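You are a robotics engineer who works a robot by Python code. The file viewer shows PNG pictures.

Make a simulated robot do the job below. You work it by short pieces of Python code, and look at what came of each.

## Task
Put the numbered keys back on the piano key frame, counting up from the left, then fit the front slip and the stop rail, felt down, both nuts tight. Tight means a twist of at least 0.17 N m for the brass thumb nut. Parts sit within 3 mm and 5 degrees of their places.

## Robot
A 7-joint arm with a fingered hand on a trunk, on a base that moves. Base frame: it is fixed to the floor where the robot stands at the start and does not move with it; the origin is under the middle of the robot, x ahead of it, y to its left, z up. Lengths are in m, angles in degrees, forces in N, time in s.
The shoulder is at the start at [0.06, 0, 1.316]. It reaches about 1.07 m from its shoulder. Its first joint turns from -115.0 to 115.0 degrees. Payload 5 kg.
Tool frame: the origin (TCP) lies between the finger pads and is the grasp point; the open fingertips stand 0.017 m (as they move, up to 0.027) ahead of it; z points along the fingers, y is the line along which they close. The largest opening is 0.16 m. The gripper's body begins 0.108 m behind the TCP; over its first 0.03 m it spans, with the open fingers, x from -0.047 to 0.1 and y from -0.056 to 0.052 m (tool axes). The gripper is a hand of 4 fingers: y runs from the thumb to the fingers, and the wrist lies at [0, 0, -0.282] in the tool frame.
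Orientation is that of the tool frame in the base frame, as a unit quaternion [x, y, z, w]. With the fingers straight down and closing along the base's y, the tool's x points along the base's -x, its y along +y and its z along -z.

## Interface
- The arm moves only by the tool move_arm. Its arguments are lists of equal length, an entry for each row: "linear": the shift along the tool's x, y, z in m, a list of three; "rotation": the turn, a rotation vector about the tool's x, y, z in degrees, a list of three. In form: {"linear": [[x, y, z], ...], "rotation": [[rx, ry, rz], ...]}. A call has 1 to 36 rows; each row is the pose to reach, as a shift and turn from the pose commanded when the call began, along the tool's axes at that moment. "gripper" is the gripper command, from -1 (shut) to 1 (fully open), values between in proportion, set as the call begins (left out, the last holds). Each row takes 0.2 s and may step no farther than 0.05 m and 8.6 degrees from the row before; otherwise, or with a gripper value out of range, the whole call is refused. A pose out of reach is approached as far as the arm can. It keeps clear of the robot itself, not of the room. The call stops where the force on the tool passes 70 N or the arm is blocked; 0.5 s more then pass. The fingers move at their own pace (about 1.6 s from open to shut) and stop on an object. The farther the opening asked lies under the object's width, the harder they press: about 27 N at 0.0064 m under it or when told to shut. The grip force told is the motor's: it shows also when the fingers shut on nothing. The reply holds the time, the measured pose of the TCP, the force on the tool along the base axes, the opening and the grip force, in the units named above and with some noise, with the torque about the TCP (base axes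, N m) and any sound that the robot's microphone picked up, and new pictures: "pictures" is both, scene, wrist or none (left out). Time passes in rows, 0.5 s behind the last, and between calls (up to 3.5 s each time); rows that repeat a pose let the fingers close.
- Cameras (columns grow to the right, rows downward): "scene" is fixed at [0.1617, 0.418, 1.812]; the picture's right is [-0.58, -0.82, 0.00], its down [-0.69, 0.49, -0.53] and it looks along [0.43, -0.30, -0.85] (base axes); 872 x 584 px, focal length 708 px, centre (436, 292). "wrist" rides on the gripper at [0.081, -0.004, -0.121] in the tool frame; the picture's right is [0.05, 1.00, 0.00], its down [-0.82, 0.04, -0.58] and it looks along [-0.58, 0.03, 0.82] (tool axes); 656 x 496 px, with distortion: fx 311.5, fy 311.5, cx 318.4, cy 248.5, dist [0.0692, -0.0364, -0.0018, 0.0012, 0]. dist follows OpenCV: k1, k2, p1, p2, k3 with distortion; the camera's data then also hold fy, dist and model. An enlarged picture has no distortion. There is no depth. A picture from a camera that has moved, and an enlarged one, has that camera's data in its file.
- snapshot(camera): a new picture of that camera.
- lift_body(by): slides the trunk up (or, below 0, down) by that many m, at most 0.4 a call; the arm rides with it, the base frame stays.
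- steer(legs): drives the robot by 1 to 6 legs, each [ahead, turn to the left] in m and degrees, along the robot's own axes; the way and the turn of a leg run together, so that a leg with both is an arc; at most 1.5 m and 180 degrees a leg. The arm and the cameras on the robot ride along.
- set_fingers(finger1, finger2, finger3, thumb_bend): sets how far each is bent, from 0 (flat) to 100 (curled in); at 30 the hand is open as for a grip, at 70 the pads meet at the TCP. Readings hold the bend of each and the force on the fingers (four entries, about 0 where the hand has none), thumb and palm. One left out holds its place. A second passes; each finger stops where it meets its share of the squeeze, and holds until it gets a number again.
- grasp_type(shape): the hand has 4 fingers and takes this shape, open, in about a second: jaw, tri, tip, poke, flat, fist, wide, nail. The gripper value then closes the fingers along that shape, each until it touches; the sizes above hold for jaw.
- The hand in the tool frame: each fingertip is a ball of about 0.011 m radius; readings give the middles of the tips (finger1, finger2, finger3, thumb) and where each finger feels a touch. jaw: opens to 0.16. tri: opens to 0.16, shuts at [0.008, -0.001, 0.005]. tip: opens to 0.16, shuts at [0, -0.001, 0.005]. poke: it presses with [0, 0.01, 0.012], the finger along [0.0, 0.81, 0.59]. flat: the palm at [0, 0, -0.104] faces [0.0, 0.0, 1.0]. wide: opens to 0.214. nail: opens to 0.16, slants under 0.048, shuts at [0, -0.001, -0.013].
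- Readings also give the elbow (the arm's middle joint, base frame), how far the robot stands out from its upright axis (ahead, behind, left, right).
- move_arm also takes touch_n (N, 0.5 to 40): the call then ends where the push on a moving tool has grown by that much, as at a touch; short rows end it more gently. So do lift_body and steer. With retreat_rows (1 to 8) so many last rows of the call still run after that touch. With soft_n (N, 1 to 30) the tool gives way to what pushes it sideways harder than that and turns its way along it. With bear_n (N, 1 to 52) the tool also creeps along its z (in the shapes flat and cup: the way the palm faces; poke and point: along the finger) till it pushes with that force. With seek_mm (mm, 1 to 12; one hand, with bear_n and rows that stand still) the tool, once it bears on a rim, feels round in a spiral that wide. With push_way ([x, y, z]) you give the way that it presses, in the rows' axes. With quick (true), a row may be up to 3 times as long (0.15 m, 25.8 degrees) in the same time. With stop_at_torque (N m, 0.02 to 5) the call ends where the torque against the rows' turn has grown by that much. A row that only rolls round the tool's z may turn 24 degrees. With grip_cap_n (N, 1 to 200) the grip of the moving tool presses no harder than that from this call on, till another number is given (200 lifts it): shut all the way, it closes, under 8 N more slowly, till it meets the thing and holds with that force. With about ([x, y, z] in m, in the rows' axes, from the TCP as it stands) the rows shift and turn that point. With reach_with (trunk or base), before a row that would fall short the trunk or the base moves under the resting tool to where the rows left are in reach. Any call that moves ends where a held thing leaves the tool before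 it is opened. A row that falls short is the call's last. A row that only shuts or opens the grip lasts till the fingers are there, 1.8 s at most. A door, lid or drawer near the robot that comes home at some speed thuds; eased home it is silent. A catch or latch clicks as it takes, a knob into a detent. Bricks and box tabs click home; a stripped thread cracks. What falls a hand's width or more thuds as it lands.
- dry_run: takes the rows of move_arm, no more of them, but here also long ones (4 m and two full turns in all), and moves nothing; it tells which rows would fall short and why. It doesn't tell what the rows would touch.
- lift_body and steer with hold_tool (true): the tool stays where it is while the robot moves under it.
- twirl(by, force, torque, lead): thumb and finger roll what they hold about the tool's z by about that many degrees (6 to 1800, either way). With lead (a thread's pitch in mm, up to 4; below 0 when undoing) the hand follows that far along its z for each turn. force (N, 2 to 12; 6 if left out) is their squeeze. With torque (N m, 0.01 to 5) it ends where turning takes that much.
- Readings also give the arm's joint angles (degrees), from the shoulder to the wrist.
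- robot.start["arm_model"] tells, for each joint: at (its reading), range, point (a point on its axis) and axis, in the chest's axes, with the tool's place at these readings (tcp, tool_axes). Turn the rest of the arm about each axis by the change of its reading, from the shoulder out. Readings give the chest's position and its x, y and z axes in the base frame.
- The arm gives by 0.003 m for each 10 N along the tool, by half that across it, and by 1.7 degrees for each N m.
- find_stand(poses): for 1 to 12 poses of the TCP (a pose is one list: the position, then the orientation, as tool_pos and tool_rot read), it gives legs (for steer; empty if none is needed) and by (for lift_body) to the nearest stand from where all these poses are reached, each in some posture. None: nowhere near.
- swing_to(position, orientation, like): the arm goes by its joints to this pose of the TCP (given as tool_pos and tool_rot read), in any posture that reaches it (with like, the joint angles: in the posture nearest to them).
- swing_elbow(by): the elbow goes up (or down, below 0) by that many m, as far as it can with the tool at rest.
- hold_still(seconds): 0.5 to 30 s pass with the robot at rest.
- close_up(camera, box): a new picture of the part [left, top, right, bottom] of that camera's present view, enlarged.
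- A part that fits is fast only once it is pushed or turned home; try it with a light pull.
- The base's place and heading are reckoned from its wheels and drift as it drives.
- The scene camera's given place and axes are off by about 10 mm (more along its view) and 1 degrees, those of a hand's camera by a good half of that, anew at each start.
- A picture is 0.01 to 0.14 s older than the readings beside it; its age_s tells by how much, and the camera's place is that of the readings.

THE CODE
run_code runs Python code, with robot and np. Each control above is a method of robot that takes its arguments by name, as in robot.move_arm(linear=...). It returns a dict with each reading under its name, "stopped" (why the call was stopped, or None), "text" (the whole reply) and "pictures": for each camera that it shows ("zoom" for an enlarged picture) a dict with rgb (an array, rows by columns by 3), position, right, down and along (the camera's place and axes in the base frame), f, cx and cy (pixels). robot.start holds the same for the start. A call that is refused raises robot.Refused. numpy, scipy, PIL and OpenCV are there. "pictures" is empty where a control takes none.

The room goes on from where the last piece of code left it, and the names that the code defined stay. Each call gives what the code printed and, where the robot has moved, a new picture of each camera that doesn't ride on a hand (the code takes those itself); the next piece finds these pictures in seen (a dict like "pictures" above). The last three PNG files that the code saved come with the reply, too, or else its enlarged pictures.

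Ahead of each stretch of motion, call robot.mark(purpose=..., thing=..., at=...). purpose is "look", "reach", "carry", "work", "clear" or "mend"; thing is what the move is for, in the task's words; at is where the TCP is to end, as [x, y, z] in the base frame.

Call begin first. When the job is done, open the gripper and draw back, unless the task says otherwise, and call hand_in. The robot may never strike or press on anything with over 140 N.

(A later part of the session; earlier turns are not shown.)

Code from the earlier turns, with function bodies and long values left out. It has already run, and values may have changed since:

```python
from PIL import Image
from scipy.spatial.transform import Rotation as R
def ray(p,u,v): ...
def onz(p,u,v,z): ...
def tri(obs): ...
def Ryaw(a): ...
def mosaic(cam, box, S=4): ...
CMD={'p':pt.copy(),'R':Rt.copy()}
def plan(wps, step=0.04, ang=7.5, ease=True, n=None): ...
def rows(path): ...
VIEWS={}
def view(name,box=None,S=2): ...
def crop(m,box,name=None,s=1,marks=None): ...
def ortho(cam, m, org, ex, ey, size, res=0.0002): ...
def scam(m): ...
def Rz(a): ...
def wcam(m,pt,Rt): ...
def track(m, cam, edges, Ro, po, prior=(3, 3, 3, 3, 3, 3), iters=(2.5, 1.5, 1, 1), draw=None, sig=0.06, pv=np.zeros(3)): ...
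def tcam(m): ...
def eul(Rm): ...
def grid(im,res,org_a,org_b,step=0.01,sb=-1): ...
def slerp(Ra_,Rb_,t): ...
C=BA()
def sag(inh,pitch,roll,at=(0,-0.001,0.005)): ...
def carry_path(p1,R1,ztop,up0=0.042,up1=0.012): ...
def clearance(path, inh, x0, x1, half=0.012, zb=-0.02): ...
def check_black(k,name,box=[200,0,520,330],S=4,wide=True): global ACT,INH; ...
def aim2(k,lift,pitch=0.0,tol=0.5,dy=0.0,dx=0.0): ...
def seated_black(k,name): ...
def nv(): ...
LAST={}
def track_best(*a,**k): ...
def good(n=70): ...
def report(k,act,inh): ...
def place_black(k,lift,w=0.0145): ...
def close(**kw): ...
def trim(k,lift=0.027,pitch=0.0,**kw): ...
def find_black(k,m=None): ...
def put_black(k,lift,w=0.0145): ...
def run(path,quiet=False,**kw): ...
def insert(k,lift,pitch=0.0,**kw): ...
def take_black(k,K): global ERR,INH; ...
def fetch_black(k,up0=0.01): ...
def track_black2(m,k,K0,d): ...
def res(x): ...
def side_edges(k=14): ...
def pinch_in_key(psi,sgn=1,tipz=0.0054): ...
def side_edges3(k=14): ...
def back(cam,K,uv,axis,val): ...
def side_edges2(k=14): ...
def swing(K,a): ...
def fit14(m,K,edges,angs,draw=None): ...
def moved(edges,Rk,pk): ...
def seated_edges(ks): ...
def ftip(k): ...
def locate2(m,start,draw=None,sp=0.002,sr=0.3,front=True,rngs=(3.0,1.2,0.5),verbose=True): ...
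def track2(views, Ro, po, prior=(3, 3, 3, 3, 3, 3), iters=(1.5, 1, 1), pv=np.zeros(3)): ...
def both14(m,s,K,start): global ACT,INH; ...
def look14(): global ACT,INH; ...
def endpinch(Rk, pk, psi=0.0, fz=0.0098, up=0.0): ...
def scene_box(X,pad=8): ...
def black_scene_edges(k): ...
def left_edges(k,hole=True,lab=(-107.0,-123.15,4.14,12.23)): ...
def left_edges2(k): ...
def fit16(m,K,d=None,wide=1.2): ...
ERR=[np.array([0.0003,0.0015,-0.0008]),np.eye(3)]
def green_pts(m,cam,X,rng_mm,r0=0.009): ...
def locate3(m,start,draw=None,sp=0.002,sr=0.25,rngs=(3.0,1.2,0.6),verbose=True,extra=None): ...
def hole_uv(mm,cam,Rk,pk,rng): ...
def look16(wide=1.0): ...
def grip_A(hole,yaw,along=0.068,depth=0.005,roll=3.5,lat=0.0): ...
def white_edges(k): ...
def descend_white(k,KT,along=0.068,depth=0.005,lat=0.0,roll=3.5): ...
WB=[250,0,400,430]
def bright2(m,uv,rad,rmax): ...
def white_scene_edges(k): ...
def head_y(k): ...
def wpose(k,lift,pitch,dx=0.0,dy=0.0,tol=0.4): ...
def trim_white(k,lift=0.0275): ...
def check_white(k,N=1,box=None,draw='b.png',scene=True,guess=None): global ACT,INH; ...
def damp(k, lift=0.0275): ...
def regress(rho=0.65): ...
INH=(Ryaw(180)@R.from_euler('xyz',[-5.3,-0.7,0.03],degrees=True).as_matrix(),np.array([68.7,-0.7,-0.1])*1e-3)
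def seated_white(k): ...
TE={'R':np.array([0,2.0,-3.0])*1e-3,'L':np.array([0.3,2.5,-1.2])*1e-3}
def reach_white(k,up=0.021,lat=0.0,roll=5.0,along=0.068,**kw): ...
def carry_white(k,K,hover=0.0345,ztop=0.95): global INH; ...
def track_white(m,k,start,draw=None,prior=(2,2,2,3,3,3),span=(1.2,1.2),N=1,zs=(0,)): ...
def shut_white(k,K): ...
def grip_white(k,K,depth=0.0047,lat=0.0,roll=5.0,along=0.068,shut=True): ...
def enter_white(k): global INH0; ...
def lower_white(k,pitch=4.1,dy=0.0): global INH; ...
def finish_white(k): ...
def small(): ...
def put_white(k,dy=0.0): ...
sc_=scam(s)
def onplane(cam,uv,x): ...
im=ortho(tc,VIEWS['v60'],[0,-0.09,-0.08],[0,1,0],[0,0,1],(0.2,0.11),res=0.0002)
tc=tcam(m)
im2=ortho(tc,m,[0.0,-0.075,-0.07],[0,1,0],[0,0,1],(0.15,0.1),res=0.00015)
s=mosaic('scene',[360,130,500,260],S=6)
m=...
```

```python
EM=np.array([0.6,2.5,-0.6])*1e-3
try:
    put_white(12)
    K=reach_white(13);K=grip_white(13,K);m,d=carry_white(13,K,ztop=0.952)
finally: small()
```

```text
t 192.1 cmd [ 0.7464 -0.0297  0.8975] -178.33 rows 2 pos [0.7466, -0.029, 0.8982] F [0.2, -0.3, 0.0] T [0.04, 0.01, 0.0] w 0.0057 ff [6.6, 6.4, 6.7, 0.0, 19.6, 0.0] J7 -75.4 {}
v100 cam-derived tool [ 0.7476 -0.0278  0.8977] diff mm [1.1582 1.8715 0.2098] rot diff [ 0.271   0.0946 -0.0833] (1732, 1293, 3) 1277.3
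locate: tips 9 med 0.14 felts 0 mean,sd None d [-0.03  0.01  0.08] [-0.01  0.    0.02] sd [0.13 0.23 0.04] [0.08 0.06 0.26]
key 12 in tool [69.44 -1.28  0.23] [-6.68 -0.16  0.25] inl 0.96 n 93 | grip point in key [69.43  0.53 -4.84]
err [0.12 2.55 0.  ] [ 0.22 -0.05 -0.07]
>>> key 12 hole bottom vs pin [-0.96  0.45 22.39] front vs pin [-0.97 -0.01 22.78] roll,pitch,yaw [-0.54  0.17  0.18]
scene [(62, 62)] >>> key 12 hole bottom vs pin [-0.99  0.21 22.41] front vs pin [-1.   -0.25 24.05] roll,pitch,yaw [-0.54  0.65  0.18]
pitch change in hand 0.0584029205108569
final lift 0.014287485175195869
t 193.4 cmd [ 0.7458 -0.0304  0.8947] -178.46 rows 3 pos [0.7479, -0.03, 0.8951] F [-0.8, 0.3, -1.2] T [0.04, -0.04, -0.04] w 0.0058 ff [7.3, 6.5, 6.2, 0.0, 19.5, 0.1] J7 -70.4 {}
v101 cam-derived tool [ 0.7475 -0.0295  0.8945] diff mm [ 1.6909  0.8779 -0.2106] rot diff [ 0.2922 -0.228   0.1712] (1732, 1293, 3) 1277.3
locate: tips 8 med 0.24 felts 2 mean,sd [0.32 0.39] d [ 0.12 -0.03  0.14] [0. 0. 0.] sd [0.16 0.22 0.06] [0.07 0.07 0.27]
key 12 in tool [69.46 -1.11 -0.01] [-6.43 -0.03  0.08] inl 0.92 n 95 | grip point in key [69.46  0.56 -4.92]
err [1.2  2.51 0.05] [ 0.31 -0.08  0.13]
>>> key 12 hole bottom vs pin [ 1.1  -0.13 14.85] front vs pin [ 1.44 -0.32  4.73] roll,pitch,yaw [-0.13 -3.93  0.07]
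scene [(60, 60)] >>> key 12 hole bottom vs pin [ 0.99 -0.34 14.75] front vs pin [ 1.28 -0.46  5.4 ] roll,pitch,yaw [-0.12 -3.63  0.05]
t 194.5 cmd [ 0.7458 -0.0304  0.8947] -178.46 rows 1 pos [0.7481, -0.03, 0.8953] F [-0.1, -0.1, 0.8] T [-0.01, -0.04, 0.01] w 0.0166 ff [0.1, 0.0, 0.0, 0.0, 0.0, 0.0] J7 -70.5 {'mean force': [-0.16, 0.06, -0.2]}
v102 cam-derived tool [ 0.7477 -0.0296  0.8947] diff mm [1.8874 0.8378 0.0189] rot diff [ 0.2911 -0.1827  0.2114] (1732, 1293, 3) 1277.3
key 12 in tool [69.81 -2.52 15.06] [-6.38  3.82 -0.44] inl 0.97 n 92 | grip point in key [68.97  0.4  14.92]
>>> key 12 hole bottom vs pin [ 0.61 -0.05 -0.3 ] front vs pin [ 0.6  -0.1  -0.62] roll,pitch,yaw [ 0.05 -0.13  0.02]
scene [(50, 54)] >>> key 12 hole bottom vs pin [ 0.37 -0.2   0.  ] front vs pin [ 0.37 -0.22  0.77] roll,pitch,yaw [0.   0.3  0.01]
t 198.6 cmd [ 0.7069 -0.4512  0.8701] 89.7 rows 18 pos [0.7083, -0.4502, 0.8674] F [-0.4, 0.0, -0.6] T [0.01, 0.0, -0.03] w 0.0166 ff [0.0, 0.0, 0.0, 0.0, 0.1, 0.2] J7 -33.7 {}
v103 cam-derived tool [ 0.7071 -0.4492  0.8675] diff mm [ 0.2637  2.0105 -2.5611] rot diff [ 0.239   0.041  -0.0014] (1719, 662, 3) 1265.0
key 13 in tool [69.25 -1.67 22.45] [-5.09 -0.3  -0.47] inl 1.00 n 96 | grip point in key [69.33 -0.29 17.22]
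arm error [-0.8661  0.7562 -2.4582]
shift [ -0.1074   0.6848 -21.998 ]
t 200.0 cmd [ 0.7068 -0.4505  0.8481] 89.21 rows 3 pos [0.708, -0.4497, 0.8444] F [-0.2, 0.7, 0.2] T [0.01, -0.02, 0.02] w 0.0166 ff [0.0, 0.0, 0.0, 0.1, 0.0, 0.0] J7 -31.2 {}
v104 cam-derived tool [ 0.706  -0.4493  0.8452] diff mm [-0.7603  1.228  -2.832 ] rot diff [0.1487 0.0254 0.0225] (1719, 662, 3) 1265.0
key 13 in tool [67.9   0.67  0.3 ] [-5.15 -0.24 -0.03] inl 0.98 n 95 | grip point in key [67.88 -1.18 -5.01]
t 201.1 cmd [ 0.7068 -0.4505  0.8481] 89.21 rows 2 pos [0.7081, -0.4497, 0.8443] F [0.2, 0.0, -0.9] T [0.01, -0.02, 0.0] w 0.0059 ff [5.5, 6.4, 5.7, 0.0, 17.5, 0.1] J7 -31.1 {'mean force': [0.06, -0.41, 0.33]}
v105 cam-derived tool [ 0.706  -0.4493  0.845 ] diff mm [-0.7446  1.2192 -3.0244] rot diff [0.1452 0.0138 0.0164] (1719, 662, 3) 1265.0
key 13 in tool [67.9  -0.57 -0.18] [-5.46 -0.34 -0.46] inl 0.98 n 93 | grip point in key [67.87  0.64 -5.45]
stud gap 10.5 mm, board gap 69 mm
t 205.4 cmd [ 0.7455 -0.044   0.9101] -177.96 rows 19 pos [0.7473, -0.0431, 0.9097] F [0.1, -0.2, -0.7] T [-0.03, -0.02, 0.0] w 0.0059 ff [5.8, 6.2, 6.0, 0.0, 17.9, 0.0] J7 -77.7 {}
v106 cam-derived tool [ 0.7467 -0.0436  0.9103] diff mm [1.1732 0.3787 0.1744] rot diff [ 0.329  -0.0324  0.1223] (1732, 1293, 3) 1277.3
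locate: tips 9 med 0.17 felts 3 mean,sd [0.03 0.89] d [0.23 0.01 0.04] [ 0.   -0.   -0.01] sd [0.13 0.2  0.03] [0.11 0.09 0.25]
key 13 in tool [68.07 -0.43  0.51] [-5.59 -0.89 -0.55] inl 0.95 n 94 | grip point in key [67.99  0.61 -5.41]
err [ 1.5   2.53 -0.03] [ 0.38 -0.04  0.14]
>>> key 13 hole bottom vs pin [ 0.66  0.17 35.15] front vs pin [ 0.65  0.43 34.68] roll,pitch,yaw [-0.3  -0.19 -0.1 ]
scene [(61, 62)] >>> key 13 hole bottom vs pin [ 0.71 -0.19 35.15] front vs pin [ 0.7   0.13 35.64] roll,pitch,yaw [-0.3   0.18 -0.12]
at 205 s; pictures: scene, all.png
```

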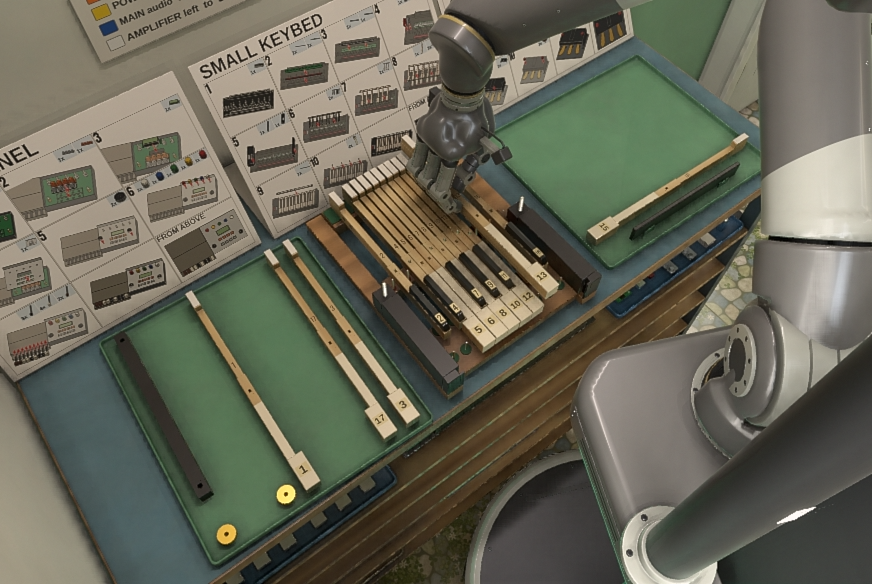

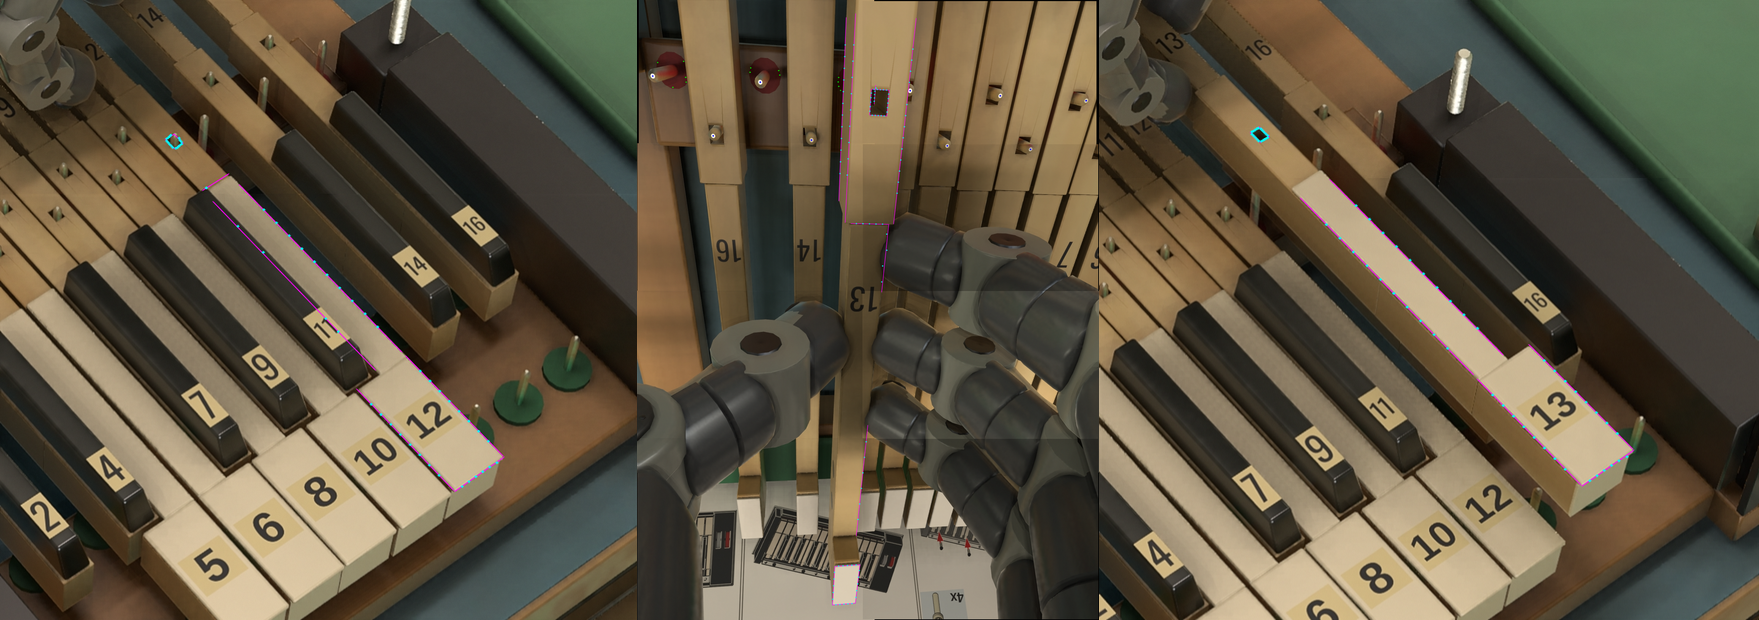

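```python
EM=np.array([0.8,2.5,-0.3])*1e-3
try:
    put_white(13)
finally: small()
s=mosaic('scene',[575,120,775,270],S=6);Image.fromarray(s['rgb']).save('slip.png');SL=s
m=VIEWS['v61'];crop(m,[330,900,700,1224],'slipw.png',s=3);
```

```text
t 206.1 cmd [ 0.7451 -0.0441  0.8971] -177.84 rows 2 pos [0.7462, -0.0424, 0.8968] F [1.4, -0.4, -0.5] T [0.01, 0.0, -0.01] w 0.0059 ff [5.8, 6.2, 5.9, 0.0, 17.9, 0.0] J7 -76.7 {}
v107 cam-derived tool [ 0.7453 -0.0436  0.8959] diff mm [ 0.2693  0.5249 -1.2329] rot diff [ 0.3931 -0.289  -0.0141] (1732, 1293, 3) 1277.3
locate: tips 8 med 0.26 felts 1 mean,sd [-0.39  0.38] d [ 0.05 -0.18 -0.11] [ 0.  0. -0.] sd [0.15 0.25 0.05] [0.08 0.07 0.29]
key 13 in tool [68.07 -0.43  0.47] [-5.44 -0.88 -0.54] inl 0.91 n 94 | grip point in key [68.    0.59 -5.44]
err [ 0.7   2.08 -0.91] [ 0.36 -0.22  0.02]
>>> key 13 hole bottom vs pin [-0.67 -0.25 21.43] front vs pin [-0.68  0.01 21.27] roll,pitch,yaw [-0.17 -0.07 -0.1 ]
scene [(61, 62)] >>> key 13 hole bottom vs pin [-0.77 -0.51 21.41] front vs pin [-0.78 -0.12 22.01] roll,pitch,yaw [-0.17  0.23 -0.15]
pitch change in hand 0.009073237258995923
final lift 0.014985822325488443
t 207.2 cmd [ 0.7444 -0.0438  0.8952] -177.74 rows 3 pos [0.7464, -0.0427, 0.8948] F [0.0, 0.0, -0.2] T [0.02, 0.01, 0.04] w 0.0059 ff [5.5, 6.1, 6.1, 0.1, 18.0, 0.0] J7 -71.9 {}
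v108 cam-derived tool [ 0.7451 -0.0422  0.8941] diff mm [ 0.7358  1.5639 -1.1232] rot diff [ 0.2895 -0.2706 -0.0942] (1732, 1293, 3) 1277.3
locate: tips 8 med 0.20 felts 1 mean,sd [0.41 0.28] d [ 0.06 -0.08 -0.12] [-0.    0.    0.01] sd [0.15 0.24 0.06] [0.07 0.07 0.28]
key 13 in tool [68.09 -0.57  0.23] [-5.48 -0.8  -0.43] inl 0.96 n 92 | grip point in key [68.02  0.62 -5.59]
err [ 1.21  2.61 -0.51] [ 0.35 -0.25 -0.08]
>>> key 13 hole bottom vs pin [ 0.71  0.37 15.34] front vs pin [1.09 0.38 4.81] roll,pitch,yaw [-0.24 -4.1  -0.  ]
scene [(61, 62)] >>> key 13 hole bottom vs pin [ 0.59  0.31 15.24] front vs pin [0.88 0.47 6.04] roll,pitch,yaw [-0.23 -3.59 -0.06]
t 208.5 cmd [ 0.7444 -0.0438  0.8952] -177.74 rows 1 pos [0.7462, -0.0428, 0.8951] F [0.6, 0.3, -0.6] T [0.01, -0.01, -0.01] w 0.0164 ff [0.0, 0.0, 0.0, 0.0, 0.1, 0.1] J7 -72.0 {'mean force': [-0.06, -0.06, -0.03]}
v109 cam-derived tool [ 0.745  -0.0423  0.8944] diff mm [ 0.5905  1.4697 -0.8324] rot diff [ 0.2921 -0.1985 -0.094 ] (1732, 1293, 3) 1277.3
key 13 in tool [67.77 -2.84 15.88] [-4.23  2.99 -0.86] inl 0.88 n 92 | grip point in key [67.07  1.77 14.67]
>>> key 13 hole bottom vs pin [ 0.57  0.01 -0.21] front vs pin [ 0.57  0.25 -1.2 ] roll,pitch,yaw [ 1.   -0.35 -0.09]
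scene [(50, 57)] >>> key 13 hole bottom vs pin [ 0.27 -0.39  0.  ] front vs pin [0.25 0.16 0.71] roll,pitch,yaw [ 0.    0.28 -0.21]
at 209 s; pictures: scene, all.png, slip.png, slipw.png
```

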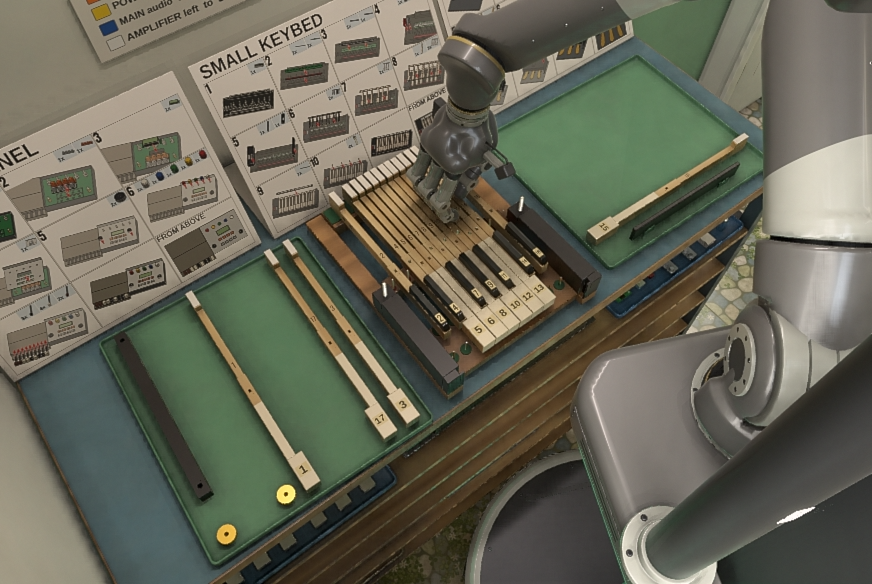

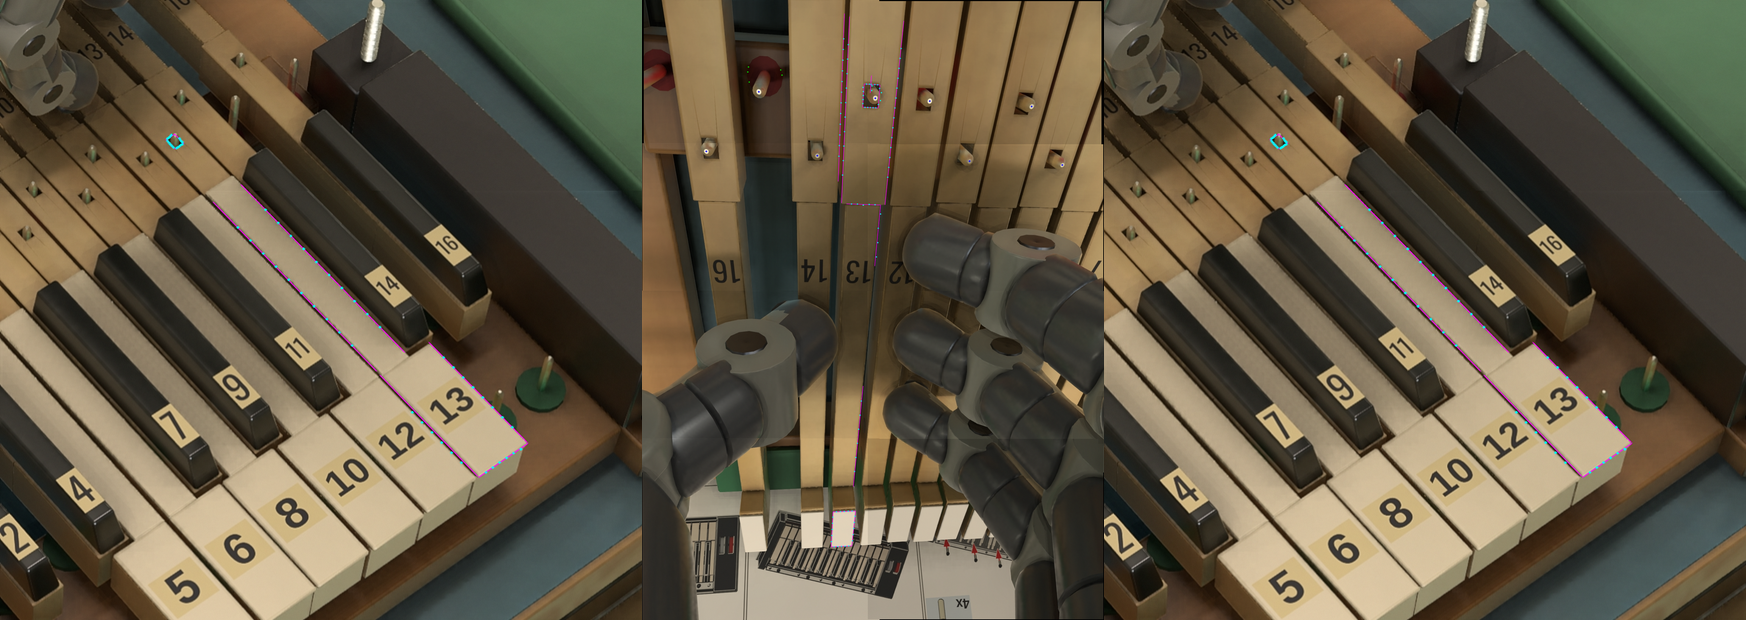

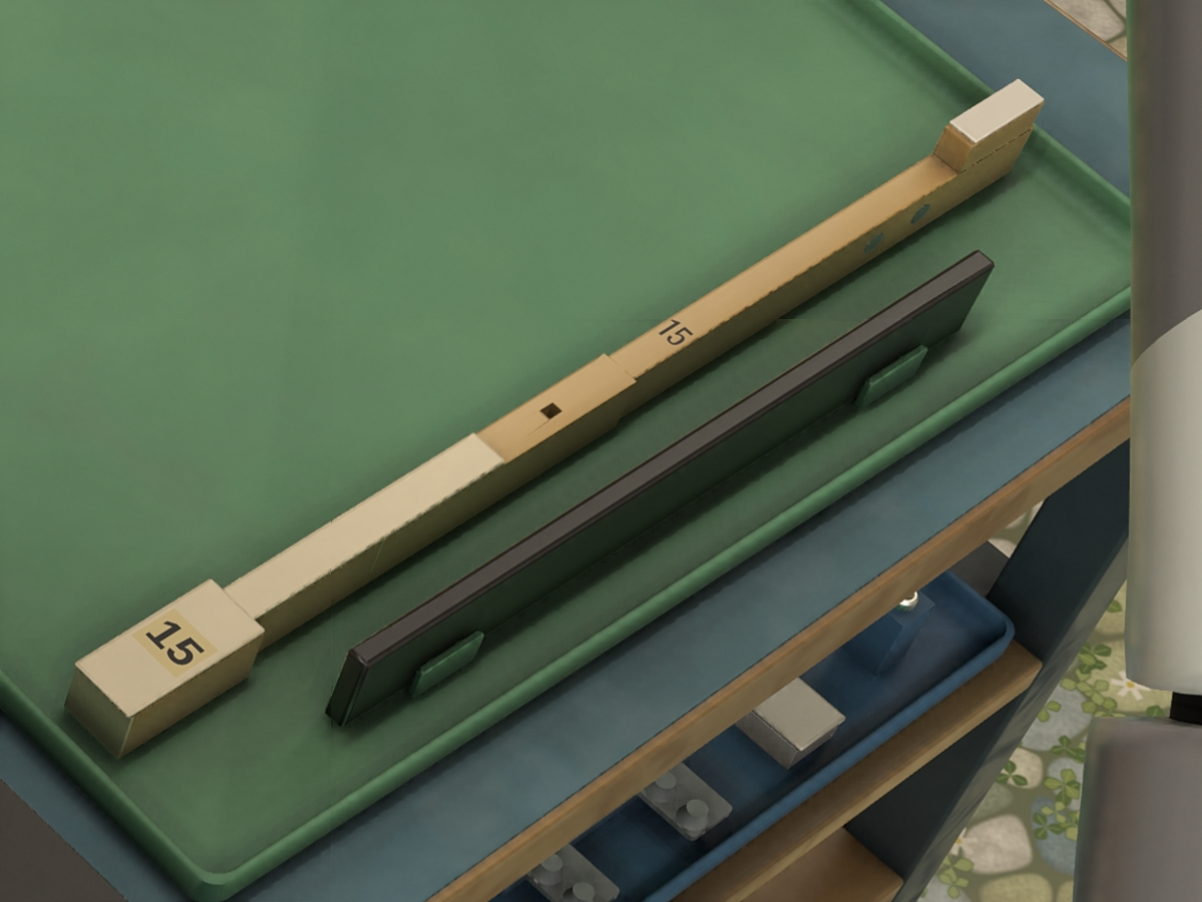

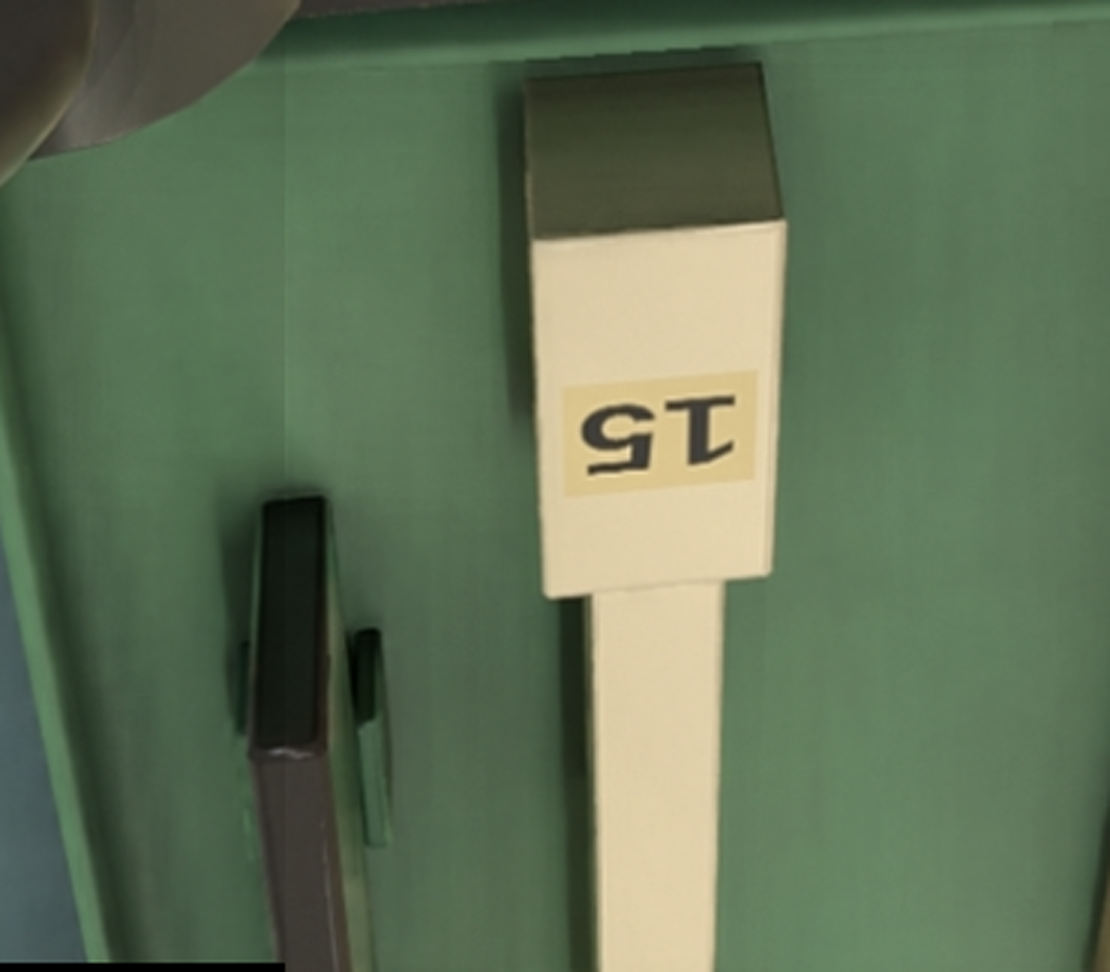

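```python
m=VIEWS['v61'];wc=wcam(m,m['cmd'][0]+np.array([0.91,0.49,-2.7])*1e-3,R.from_euler('xyz',[0.04,0.46,-0.44],degrees=True).as_matrix()@m['cmd'][1]);sc_=scam(SL)
f=lambda u,v:(330+(u+0.5)/3-0.5,900+(v+0.5)/3-0.5)
for nm,a,b in (('top -x',(250,753),(368,662)),('top +x',(326,750),(351,651)),('bot -x',(263,502),(341,727)),('bot +x',(326,497),(326,714)),('key head',(533,239),(133,717)),('key head',(785,220),(76,665))):
    print(nm,tri([(wc,*f(*a)),(sc_,*b)]))
for z in (0.852,0.854,0.856):
    print(z,[onz(sc_,u,v,z).round(4) for u,v in ((368,662),(351,651),(994,263),(977,250))])
print([onz(sc_,u,v,0.8252).round(4) for u,v in ((341,727),(326,714),(961,331))],C['X'][('hole',15)])
```

```text
top -x (array([ 0.5351, -0.2676,  0.8554]), [np.float64(0.41), np.float64(0.41)])
top +x (array([ 0.5415, -0.2674,  0.8552]), [np.float64(0.6), np.float64(0.6)])
bot -x (array([ 0.5349, -0.2667,  0.8268]), [np.float64(0.19), np.float64(0.19)])
bot +x (array([ 0.541 , -0.2669,  0.8264]), [np.float64(0.51), np.float64(0.51)])
key head (array([ 0.5633, -0.2096,  0.8451]), [np.float64(0.05), np.float64(0.05)])
key head (array([ 0.5854, -0.2082,  0.8462]), [np.float64(0.33), np.float64(0.33)])
0.852 [array([ 0.5368, -0.2704,  0.852 ]), array([ 0.5423, -0.2692,  0.852 ]), array([ 0.5359, -0.5211,  0.852 ]), array([ 0.5422, -0.5208,  0.852 ])]
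0.854 [array([ 0.536 , -0.2689,  0.854 ]), array([ 0.5415, -0.2678,  0.854 ]), array([ 0.5351, -0.5191,  0.854 ]), array([ 0.5414, -0.5189,  0.854 ])]
0.856 [array([ 0.5353, -0.2675,  0.856 ]), array([ 0.5407, -0.2663,  0.856 ]), array([ 0.5343, -0.5172,  0.856 ]), array([ 0.5406, -0.5169,  0.856 ])]
[array([ 0.5354, -0.2676,  0.8252]), array([ 0.5411, -0.2673,  0.8252]), array([ 0.5339, -0.519 ,  0.8252])] [ 0.5743 -0.3808  0.8452]
at 209 s; pictures: none, as the robot has not moved
```

```python
def stair_white(k,K,steps):
    h=C['X'][('hole',k)];te=TE['L' if h[1]>0 else 'R']
    e=h-(CMD['p']+CMD['R']@K[1]);print('arm error',e*1e3);K=(K[0],K[1]+CMD['R'].T@(0.35*np.clip(e-te,-0.003,0.003)))
    pk=CMD['p']+CMD['R']@K[1];Rk=CMD['R']@K[0];yaw=eul(Rk)[2]
    r=run([grip_A(pk,yaw,0.068,d*1e-3,5.0,l*1e-3) for l,d in steps],touch_n=4)
    m=view(nv(),WB,S=4);best=None;d0=m['rgb'].copy();tc=tcam(m)
    push=max(0,max(l for l,d in steps)-4.5)*1e-3
    for ya in (0,0.8,1.6,2.4):
        for dl in (-3,-1.5,0,1.5):
            Rn=Rk@Rz(ya);pn=pk+Rk@[0.068,push+dl*1e-3,0]-Rn@[0.068,0,0]
            Rb,pb,inf=track(m,tc,white_edges(k),CMD['R'].T@Rn,CMD['R'].T@(pn-CMD['p']),iters=(1.5,1),prior=(2,1,2,3,3,3),pv=np.array([0.068,0,0]))
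            sc=inf['inl']*inf['n']
            if best is None or sc>best[0]: best=(sc,Rb,pb)
    K=track_white(m,k,best[1:],d0,zs=(-1.5,0,1.5));Image.fromarray(d0).save('a.png')
    return K,r
TE['R']=np.array([-0.3,1.4,-2.8])*1e-3
try:
    K=reach_white(15,up=0.026,lat=0.0046)
    K,r=stair_white(15,K,[(4.6,-12),(4.6,-4.2),(8,-3.7),(11.5,-3),(11.2,1),(11,4.7)])
    print(r['touch'])
    s=mosaic('scene',[640,120,785,240],S=6);Image.fromarray(s['rgb']).save('b.png')
finally: small()
```

```text
t 212.7 cmd [ 0.5794 -0.4502  0.8749] 89.7 rows 18 pos [0.5822, -0.4493, 0.8721] F [0.2, -0.7, 0.7] T [0.02, 0.02, 0.0] w 0.0168 ff [0.0, 0.0, 0.0, 0.0, 0.0, 0.0] J7 -34.5 {}
v110 cam-derived tool [ 0.5802 -0.4481  0.8734] diff mm [ 0.7413  2.1384 -1.5126] rot diff [0.1594 0.0124 0.142 ] (1719, 662, 3) 1265.0
key 15 in tool [68.23 -8.75 27.38] [-5.04 -0.21  0.04] inl 1.00 n 96 | grip point in key [68.32  5.71 22.82]
arm error [ 0.8552  1.1613 -1.7288]
t 214.6 cmd [ 0.5851 -0.4501  0.8475] 89.72 rows 6 pos [0.5859, -0.4483, 0.8466] F [1.8, -0.3, 0.8] T [-0.03, 0.09, 0.01] w 0.0165 ff [0.1, 0.0, 0.0, 0.0, 1.9, 0.0] J7 -32.6 {}
v111 cam-derived tool [ 0.5855 -0.4485  0.8462] diff mm [ 0.3437  1.6426 -1.3277] rot diff [0.1599 0.058  0.2421] (1719, 662, 3) 1265.0
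key 15 in tool [67.77 -7.29  0.95] [-5.03 -0.01  2.89] inl 0.98 n 95 | grip point in key [68.   3.2 -3.7]
[None, None, None, [0.0, -0.0455, -0.0119]]
at 215 s; pictures: scene, all.png
```

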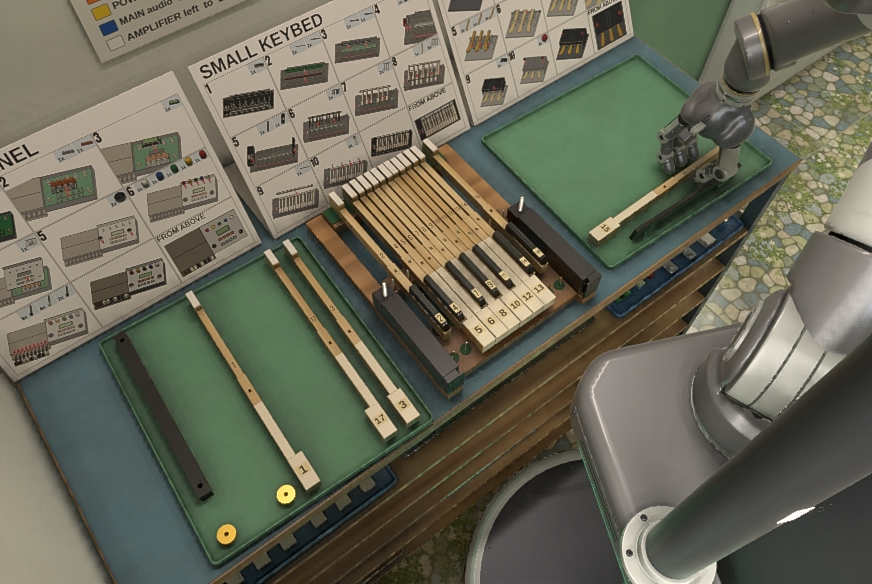

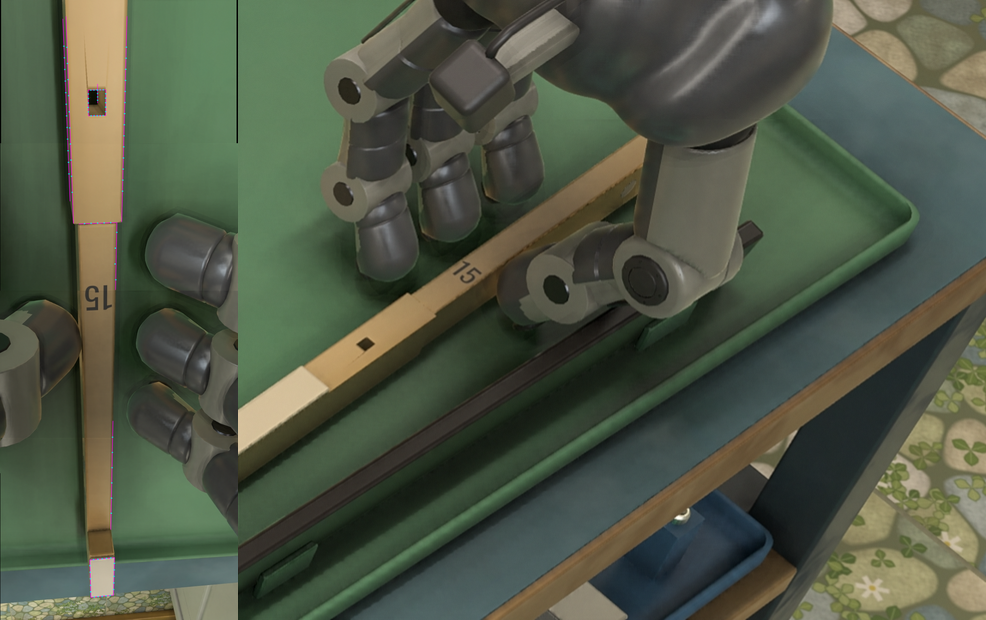

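```python
s0=mosaic('scene',[610,150,755,255],S=6)
r=close();print(r['touch'],r['fingertips'])
m=view(nv(),WB,S=4);best=None;d0=m['rgb'].copy();tc=tcam(m)
for ya in (0,-0.7,-1.4,-2.1,-2.8):
    for dl in (2,3,4):
        Rn=K[0]@Rz(ya);pn=K[1]+K[0]@[0.068,dl*1e-3,0]-Rn@[0.068,0,0]
        Rb,pb,inf=track(m,tc,white_edges(15),Rn,pn,iters=(1.5,1),prior=(2,1,2,3,3,3),pv=np.array([0.068,0,0]));sc=inf['inl']*inf['n']
        if best is None or sc>best[0]: best=(sc,Rb,pb)
K=track_white(m,15,best[1:],d0);Image.fromarray(d0).save('a.png');small()
s=mosaic('scene',[610,150,755,255],S=6);Image.fromarray(np.vstack([s0['rgb'],s['rgb']])).save('slip.png')
```

```text
t 215.9 cmd [ 0.5851 -0.4501  0.8475] 89.72 rows 2 pos [0.5865, -0.4486, 0.8467] F [-0.2, 0.3, 0.5] T [0.0, -0.01, 0.02] w 0.0066 ff [6.0, 6.0, 6.1, 0.1, 18.0, 0.0] J7 -32.5 {'mean force': [0.12, 0.03, 0.41]}
[[0.03, 0.0031, 0.0045], [0.0003, 0.0035, 0.0059], [-0.0306, 0.0054, 0.005], [0.0, -0.0071, 0.0052]] [[0.0299, 0.0105, 0.0065], [0.0004, 0.0122, 0.0063], [-0.0301, 0.0131, 0.0055], [-0.0001, -0.0167, 0.0035]]
v112 cam-derived tool [ 0.5847 -0.4488  0.8453] diff mm [-0.3966  1.3633 -2.2446] rot diff [0.0356 0.0271 0.1673] (1719, 662, 3) 1265.0
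key 15 in tool [67.96 -4.14  0.28] [-5.85 -0.1   2.2 ] inl 0.96 n 93 | grip point in key [68.02  1.01 -4.66]
at 216 s; pictures: scene, all.png, slip.png
```

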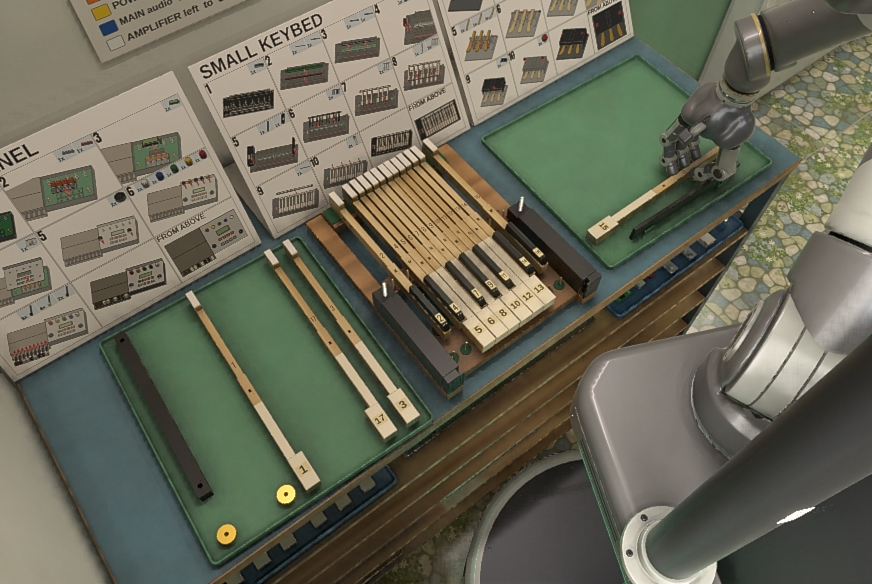

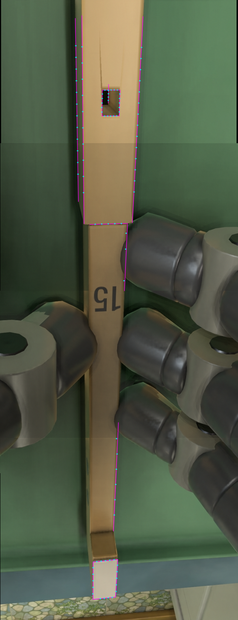

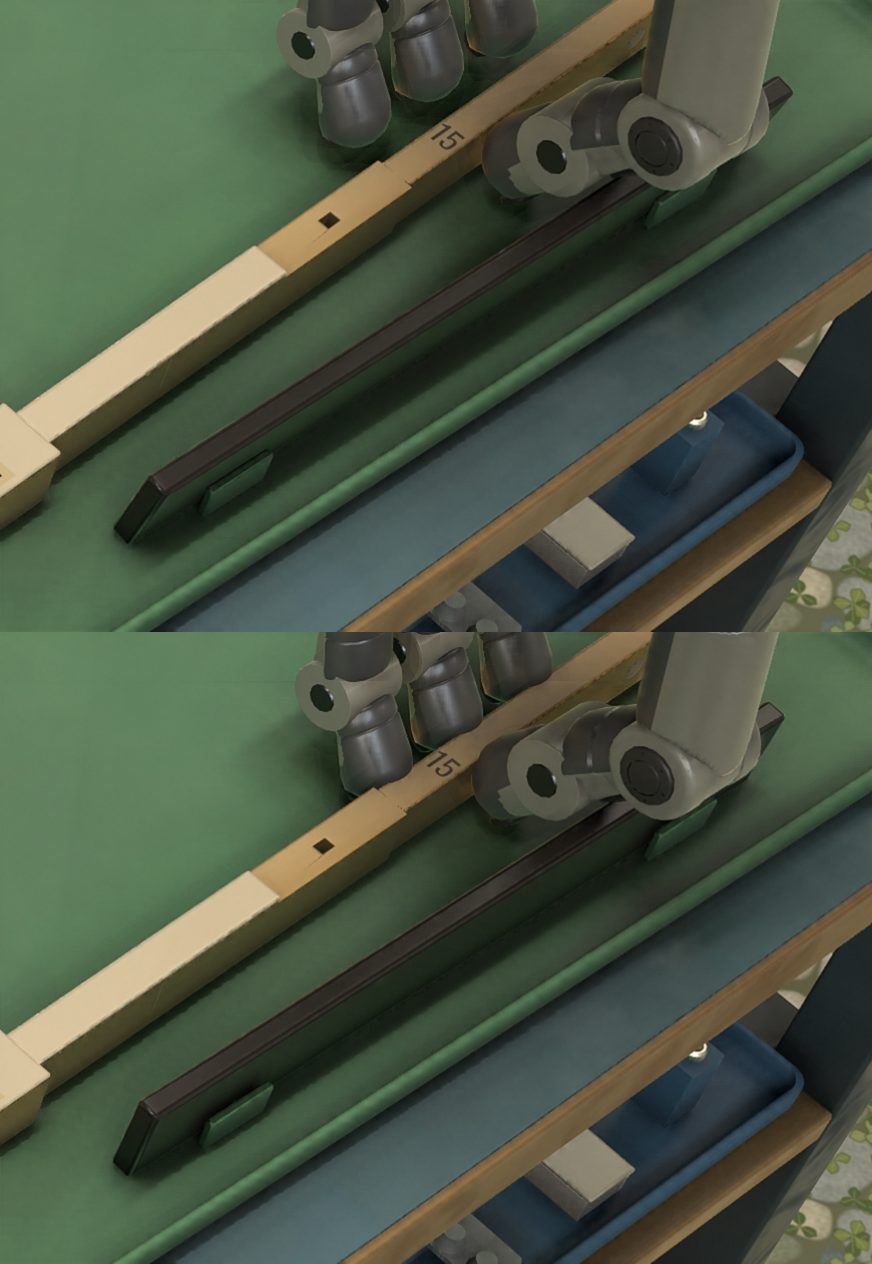

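```python
def carry_path2(p1,R1,ztop,up0=0.042,tl=0.9):
    p0,R0_=CMD['p'].copy(),CMD['R'].copy();d=p1-p0;d[2]=0
    w=[(p0+[0,0,up0],R0_)]
    for t,rt,z in ((0.14,0.1,ztop-0.014),(0.38,0.42,ztop),(tl,0.96,ztop)):
        q=p0+d*t;q[2]=z;w.append((q,slerp(R0_,R1,rt)))
    w+=[(p1+[0,0,0.016],R1),(p1,R1)]
    return plan(w,step=0.04,ang=7.8)
def carry_white(k,K,hover=0.0345,ztop=0.952,tl=0.9):
    global INH
    INH=sag(K,-0.45,0.0);ERR[:]=[EM.copy(),R.from_euler('xyz',[0.25,-0.05,0.0],degrees=True).as_matrix()]
    ph,Rh=wpose(k,hover,0.1)
    path=[(CMD['p']+[0,0,0.007],CMD['R'])]+carry_path2(ph,Rh,ztop,tl=tl);assert clearance(path,INH,-0.173,0.196,0.012)>0.009
    L,Q=rows(path);t=robot.dry_run(linear=L,rotation=Q)['text'];assert t.startswith('every row'),t
    robot.mark(purpose='carry',thing='key %d'%k,at=[float(x) for x in ph-[0,0,0.014]])
    run(path)
    return check_white(k,guess=[(0,0,0),(0,2.5,0),(0,-2.5,0),(2,0,0),(-2,0,0)])
try: m,d=carry_white(15,K)
finally: small()
```

```text
stud gap 16.3 mm, board gap 68 mm
t 219.8 cmd [ 0.7464 -0.072   0.9104] 179.48 rows 17 pos [0.7471, -0.0707, 0.909] F [0.0, 0.0, -0.6] T [0.04, -0.01, -0.02] w 0.0065 ff [6.2, 5.8, 6.1, 0.1, 18.2, 0.0] J7 -78.2 {}
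v113 cam-derived tool [ 0.7458 -0.0713  0.9093] diff mm [-0.6031  0.6538 -1.0908] rot diff [ 0.1206  0.0424 -0.0658] (1732, 1293, 3) 1277.3
locate: tips 7 med 0.09 felts 1 mean,sd [-0.03  0.49] d [-0.1  -0.02 -0.09] [ 0.   -0.   -0.01] sd [0.15 0.21 0.05] [0.12 0.1  0.29]
key 15 in tool [68.09 -3.96  0.54] [-5.85 -0.37  2.06] inl 0.96 n 95 | grip point in key [68.12  0.99 -4.72]
err [-0.75  2.07 -0.76] [ 0.15 -0.07 -0.09]
>>> key 15 hole bottom vs pin [-1.81 -0.14 34.31] front vs pin [-1.81  0.51 34.49] roll,pitch,yaw [-0.5   0.07 -0.25]
scene [(61, 62)] >>> key 15 hole bottom vs pin [-1.89 -0.28 34.34] front vs pin [-1.88  0.49 35.82] roll,pitch,yaw [-0.51  0.57 -0.3 ]
at 220 s; pictures: scene, all.png
```

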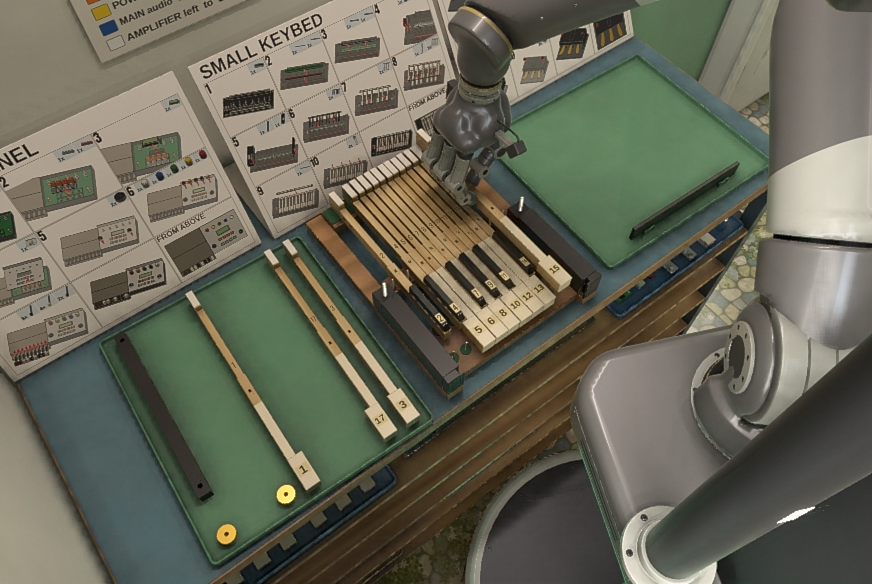

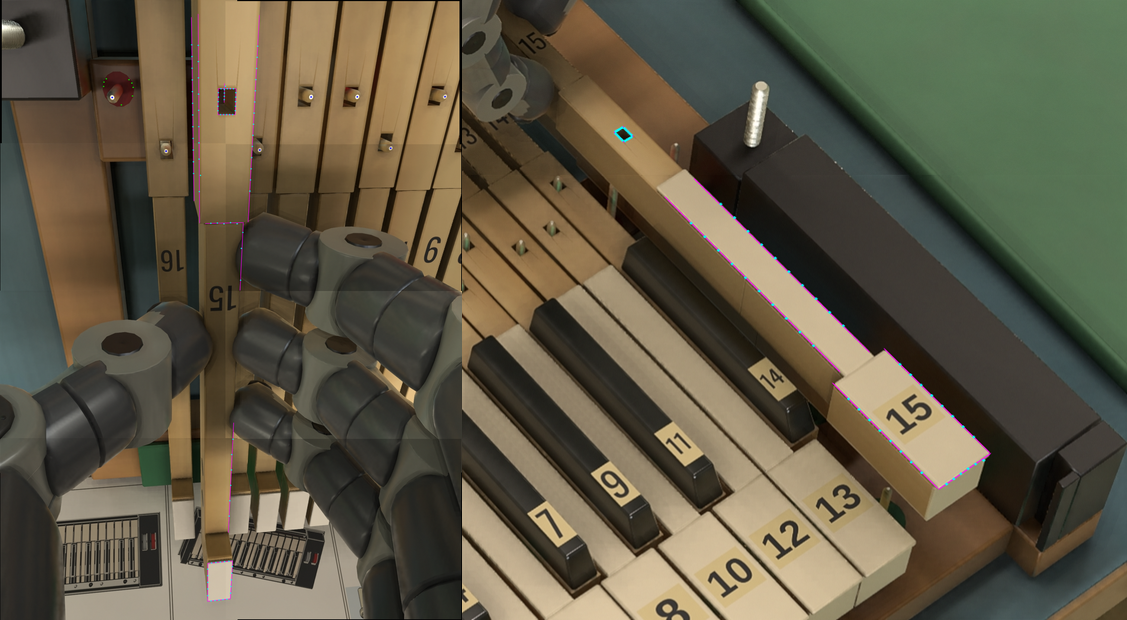

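```python
def shut2(k,K):
    r=close();gy=LAST['g'][1];ya0=eul(Ryaw(180).T@K[0])[2]
    m=view(nv(),WB,S=4);best=None;d0=m['rgb'].copy();tc=tcam(m)
    for ya in (0,-0.25*ya0,-0.5*ya0,-0.75*ya0):
        for dl in (gy-1.5,gy-0.5,gy+0.5):
            Rn=K[0]@Rz(ya);pn=K[1]+K[0]@[0.068,dl*1e-3,0]-Rn@[0.068,0,0]
            Rb,pb,inf=track(m,tc,white_edges(k),Rn,pn,iters=(1.5,1),prior=(2,1,2,3,3,3),pv=np.array([0.068,0,0]));sc=inf['inl']*inf['n']
            if best is None or sc>best[0]: best=(sc,Rb,pb)
    K=track_white(m,k,best[1:],d0);Image.fromarray(d0).save('a.png');good(65)
    assert abs(LAST['g'][1])<1.6 and LAST['g'][2]<-3.3 and r['finger forces'][4]>15
    return K
TE['L']=np.array([1.0,2.8,0.6])*1e-3
try:
    put_white(15)
    K=reach_white(17,up=0.024,lat=0.004)
    K,r=stair_white(17,K,[(4.0,-11),(4.0,-3.7),(8,-3.2),(11.3,-2.5),(11,1.2),(10.8,4.8)])
    print(r['touch'])
finally: small()
```

```text
t 220.5 cmd [ 0.7476 -0.0717  0.8983] 179.68 rows 2 pos [0.7486, -0.0712, 0.8974] F [0.6, -1.5, 0.0] T [0.01, -0.04, -0.06] w 0.0065 ff [6.3, 5.9, 6.0, 0.0, 18.2, 0.0] J7 -77.9 {}
v114 cam-derived tool [ 0.7483 -0.0715  0.8972] diff mm [ 0.6666  0.188  -1.0758] rot diff [0.0959 0.     0.1501] (1732, 1293, 3) 1277.3
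locate: tips 7 med 0.14 felts 1 mean,sd [0.08 0.45] d [-0.13 -0.03  0.16] [ 0.  0. -0.] sd [0.19 0.21 0.06] [0.08 0.08 0.3 ]
key 15 in tool [68.1  -3.93  0.49] [-5.72 -0.35  2.05] inl 0.90 n 94 | grip point in key [68.13  0.97 -4.76]
err [ 0.23  1.94 -1.14] [ 0.02 -0.1   0.12]
>>> key 15 hole bottom vs pin [ 0.44 -0.46 21.91] front vs pin [ 0.44 -0.84 22.15] roll,pitch,yaw [-0.39  0.09  0.15]
scene [(60, 62)] >>> key 15 hole bottom vs pin [ 0.3  -0.55 21.94] front vs pin [ 0.3  -0.79 23.3 ] roll,pitch,yaw [-0.4   0.53  0.09]
pitch change in hand 0.018914887788920056
final lift 0.014288453594909658
t 221.5 cmd [ 0.7456 -0.0717  0.8954] 179.53 rows 3 pos [0.7451, -0.07, 0.8948] F [-0.2, -1.7, -0.2] T [-0.01, -0.01, 0.07] w 0.0066 ff [5.7, 5.7, 6.4, 0.1, 19.6, 0.0] J7 -73.2 {}
v115 cam-derived tool [ 0.7469 -0.0713  0.8944] diff mm [ 1.2603  0.3842 -0.9137] rot diff [ 0.2535  0.2729 -0.0598] (1732, 1293, 3) 1277.3
locate: tips 7 med 0.28 felts 0 mean,sd None d [ 0.15 -0.01 -0.18] [-0.  0.  0.] sd [0.22 0.24 0.07] [0.08 0.08 0.32]
key 15 in tool [68.08 -4.23  0.46] [-6.01 -0.3   2.27] inl 0.91 n 91 | grip point in key [68.13  1.03 -4.71]
err [ 0.63  2.59 -0.74] [ 0.22 -0.1  -0.06]
>>> key 15 hole bottom vs pin [ 0.48  0.36 14.43] front vs pin [0.85 0.29 3.97] roll,pitch,yaw [-0.42 -4.07  0.03]
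scene [(59, 60)] >>> key 15 hole bottom vs pin [ 0.33  0.18 14.35] front vs pin [0.58 0.17 5.76] roll,pitch,yaw [-0.41 -3.34  0.  ]
t 223.0 cmd [ 0.7456 -0.0717  0.8954] 179.53 rows 1 pos [0.7452, -0.0698, 0.8948] F [0.0, 1.2, -0.8] T [0.02, 0.03, 0.02] w 0.0164 ff [0.0, 0.0, 0.0, 0.0, 0.1, 0.0] J7 -73.2 {'mean force': [-0.35, 0.23, 0.36]}
v116 cam-derived tool [ 0.7469 -0.0712  0.8945] diff mm [ 1.2428  0.5035 -0.9006] rot diff [ 0.2844  0.3347 -0.0879] (1732, 1293, 3) 1277.3
key 15 in tool [67.37 -6.33 14.85] [-5.65  3.25  1.71] inl 0.96 n 93 | grip point in key [66.83  1.95 14.03]
>>> key 15 hole bottom vs pin [ 0.85 -0.02  0.02] front vs pin [ 0.85  0.57 -1.27] roll,pitch,yaw [-0.05 -0.5  -0.23]
scene [(40, 54)] >>> key 15 hole bottom vs pin [ 0.49 -0.07  0.01] front vs pin [0.5  0.74 0.75] roll,pitch,yaw [-0.01  0.29 -0.31]
t 225.8 cmd [0.7209 0.2502 0.8695] 179.58 rows 11 pos [0.7229, 0.2507, 0.87] F [-0.3, -0.1, 0.3] T [-0.01, 0.0, 0.01] w 0.0153 ff [0.0, 0.0, 0.1, 0.0, 0.0, 0.0] J7 -44.2 {}
v117 cam-derived tool [0.7224 0.25   0.8693] diff mm [ 1.5105 -0.2249 -0.2011] rot diff [ 0.1109 -0.1861  0.0929] (1719, 662, 3) 1265.0
key 17 in tool [69.35 -6.26 23.76] [-5.19  0.09  0.04] inl 1.00 n 96 | grip point in key [69.33  3.46 19.36]
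arm error [ 2.3474  2.3817 -0.1492]
t 227.6 cmd [0.72   0.2574 0.8452] 179.63 rows 6 pos [0.7219, 0.2574, 0.8466] F [0.0, -0.8, -0.3] T [0.0, 0.0, 0.01] w 0.0153 ff [0.1, 0.0, 0.0, 0.0, 0.0, 0.1] J7 -42.3 {}
v118 cam-derived tool [0.7214 0.2583 0.8466] diff mm [1.3627 0.9763 1.3803] rot diff [ 0.1722 -0.4334  0.0456] (1719, 662, 3) 1265.0
key 17 in tool [66.95 -6.8   0.62] [-5.27  0.36  3.17] inl 0.99 n 95 | grip point in key [67.19  2.43 -3.65]
Traceback (most recent call last):
  File "code136", line 17, in <module>
    print(r['touch'])
          ~^^^^^^^^^
KeyError: 'touch'
at 228 s; pictures: scene, all.png
```

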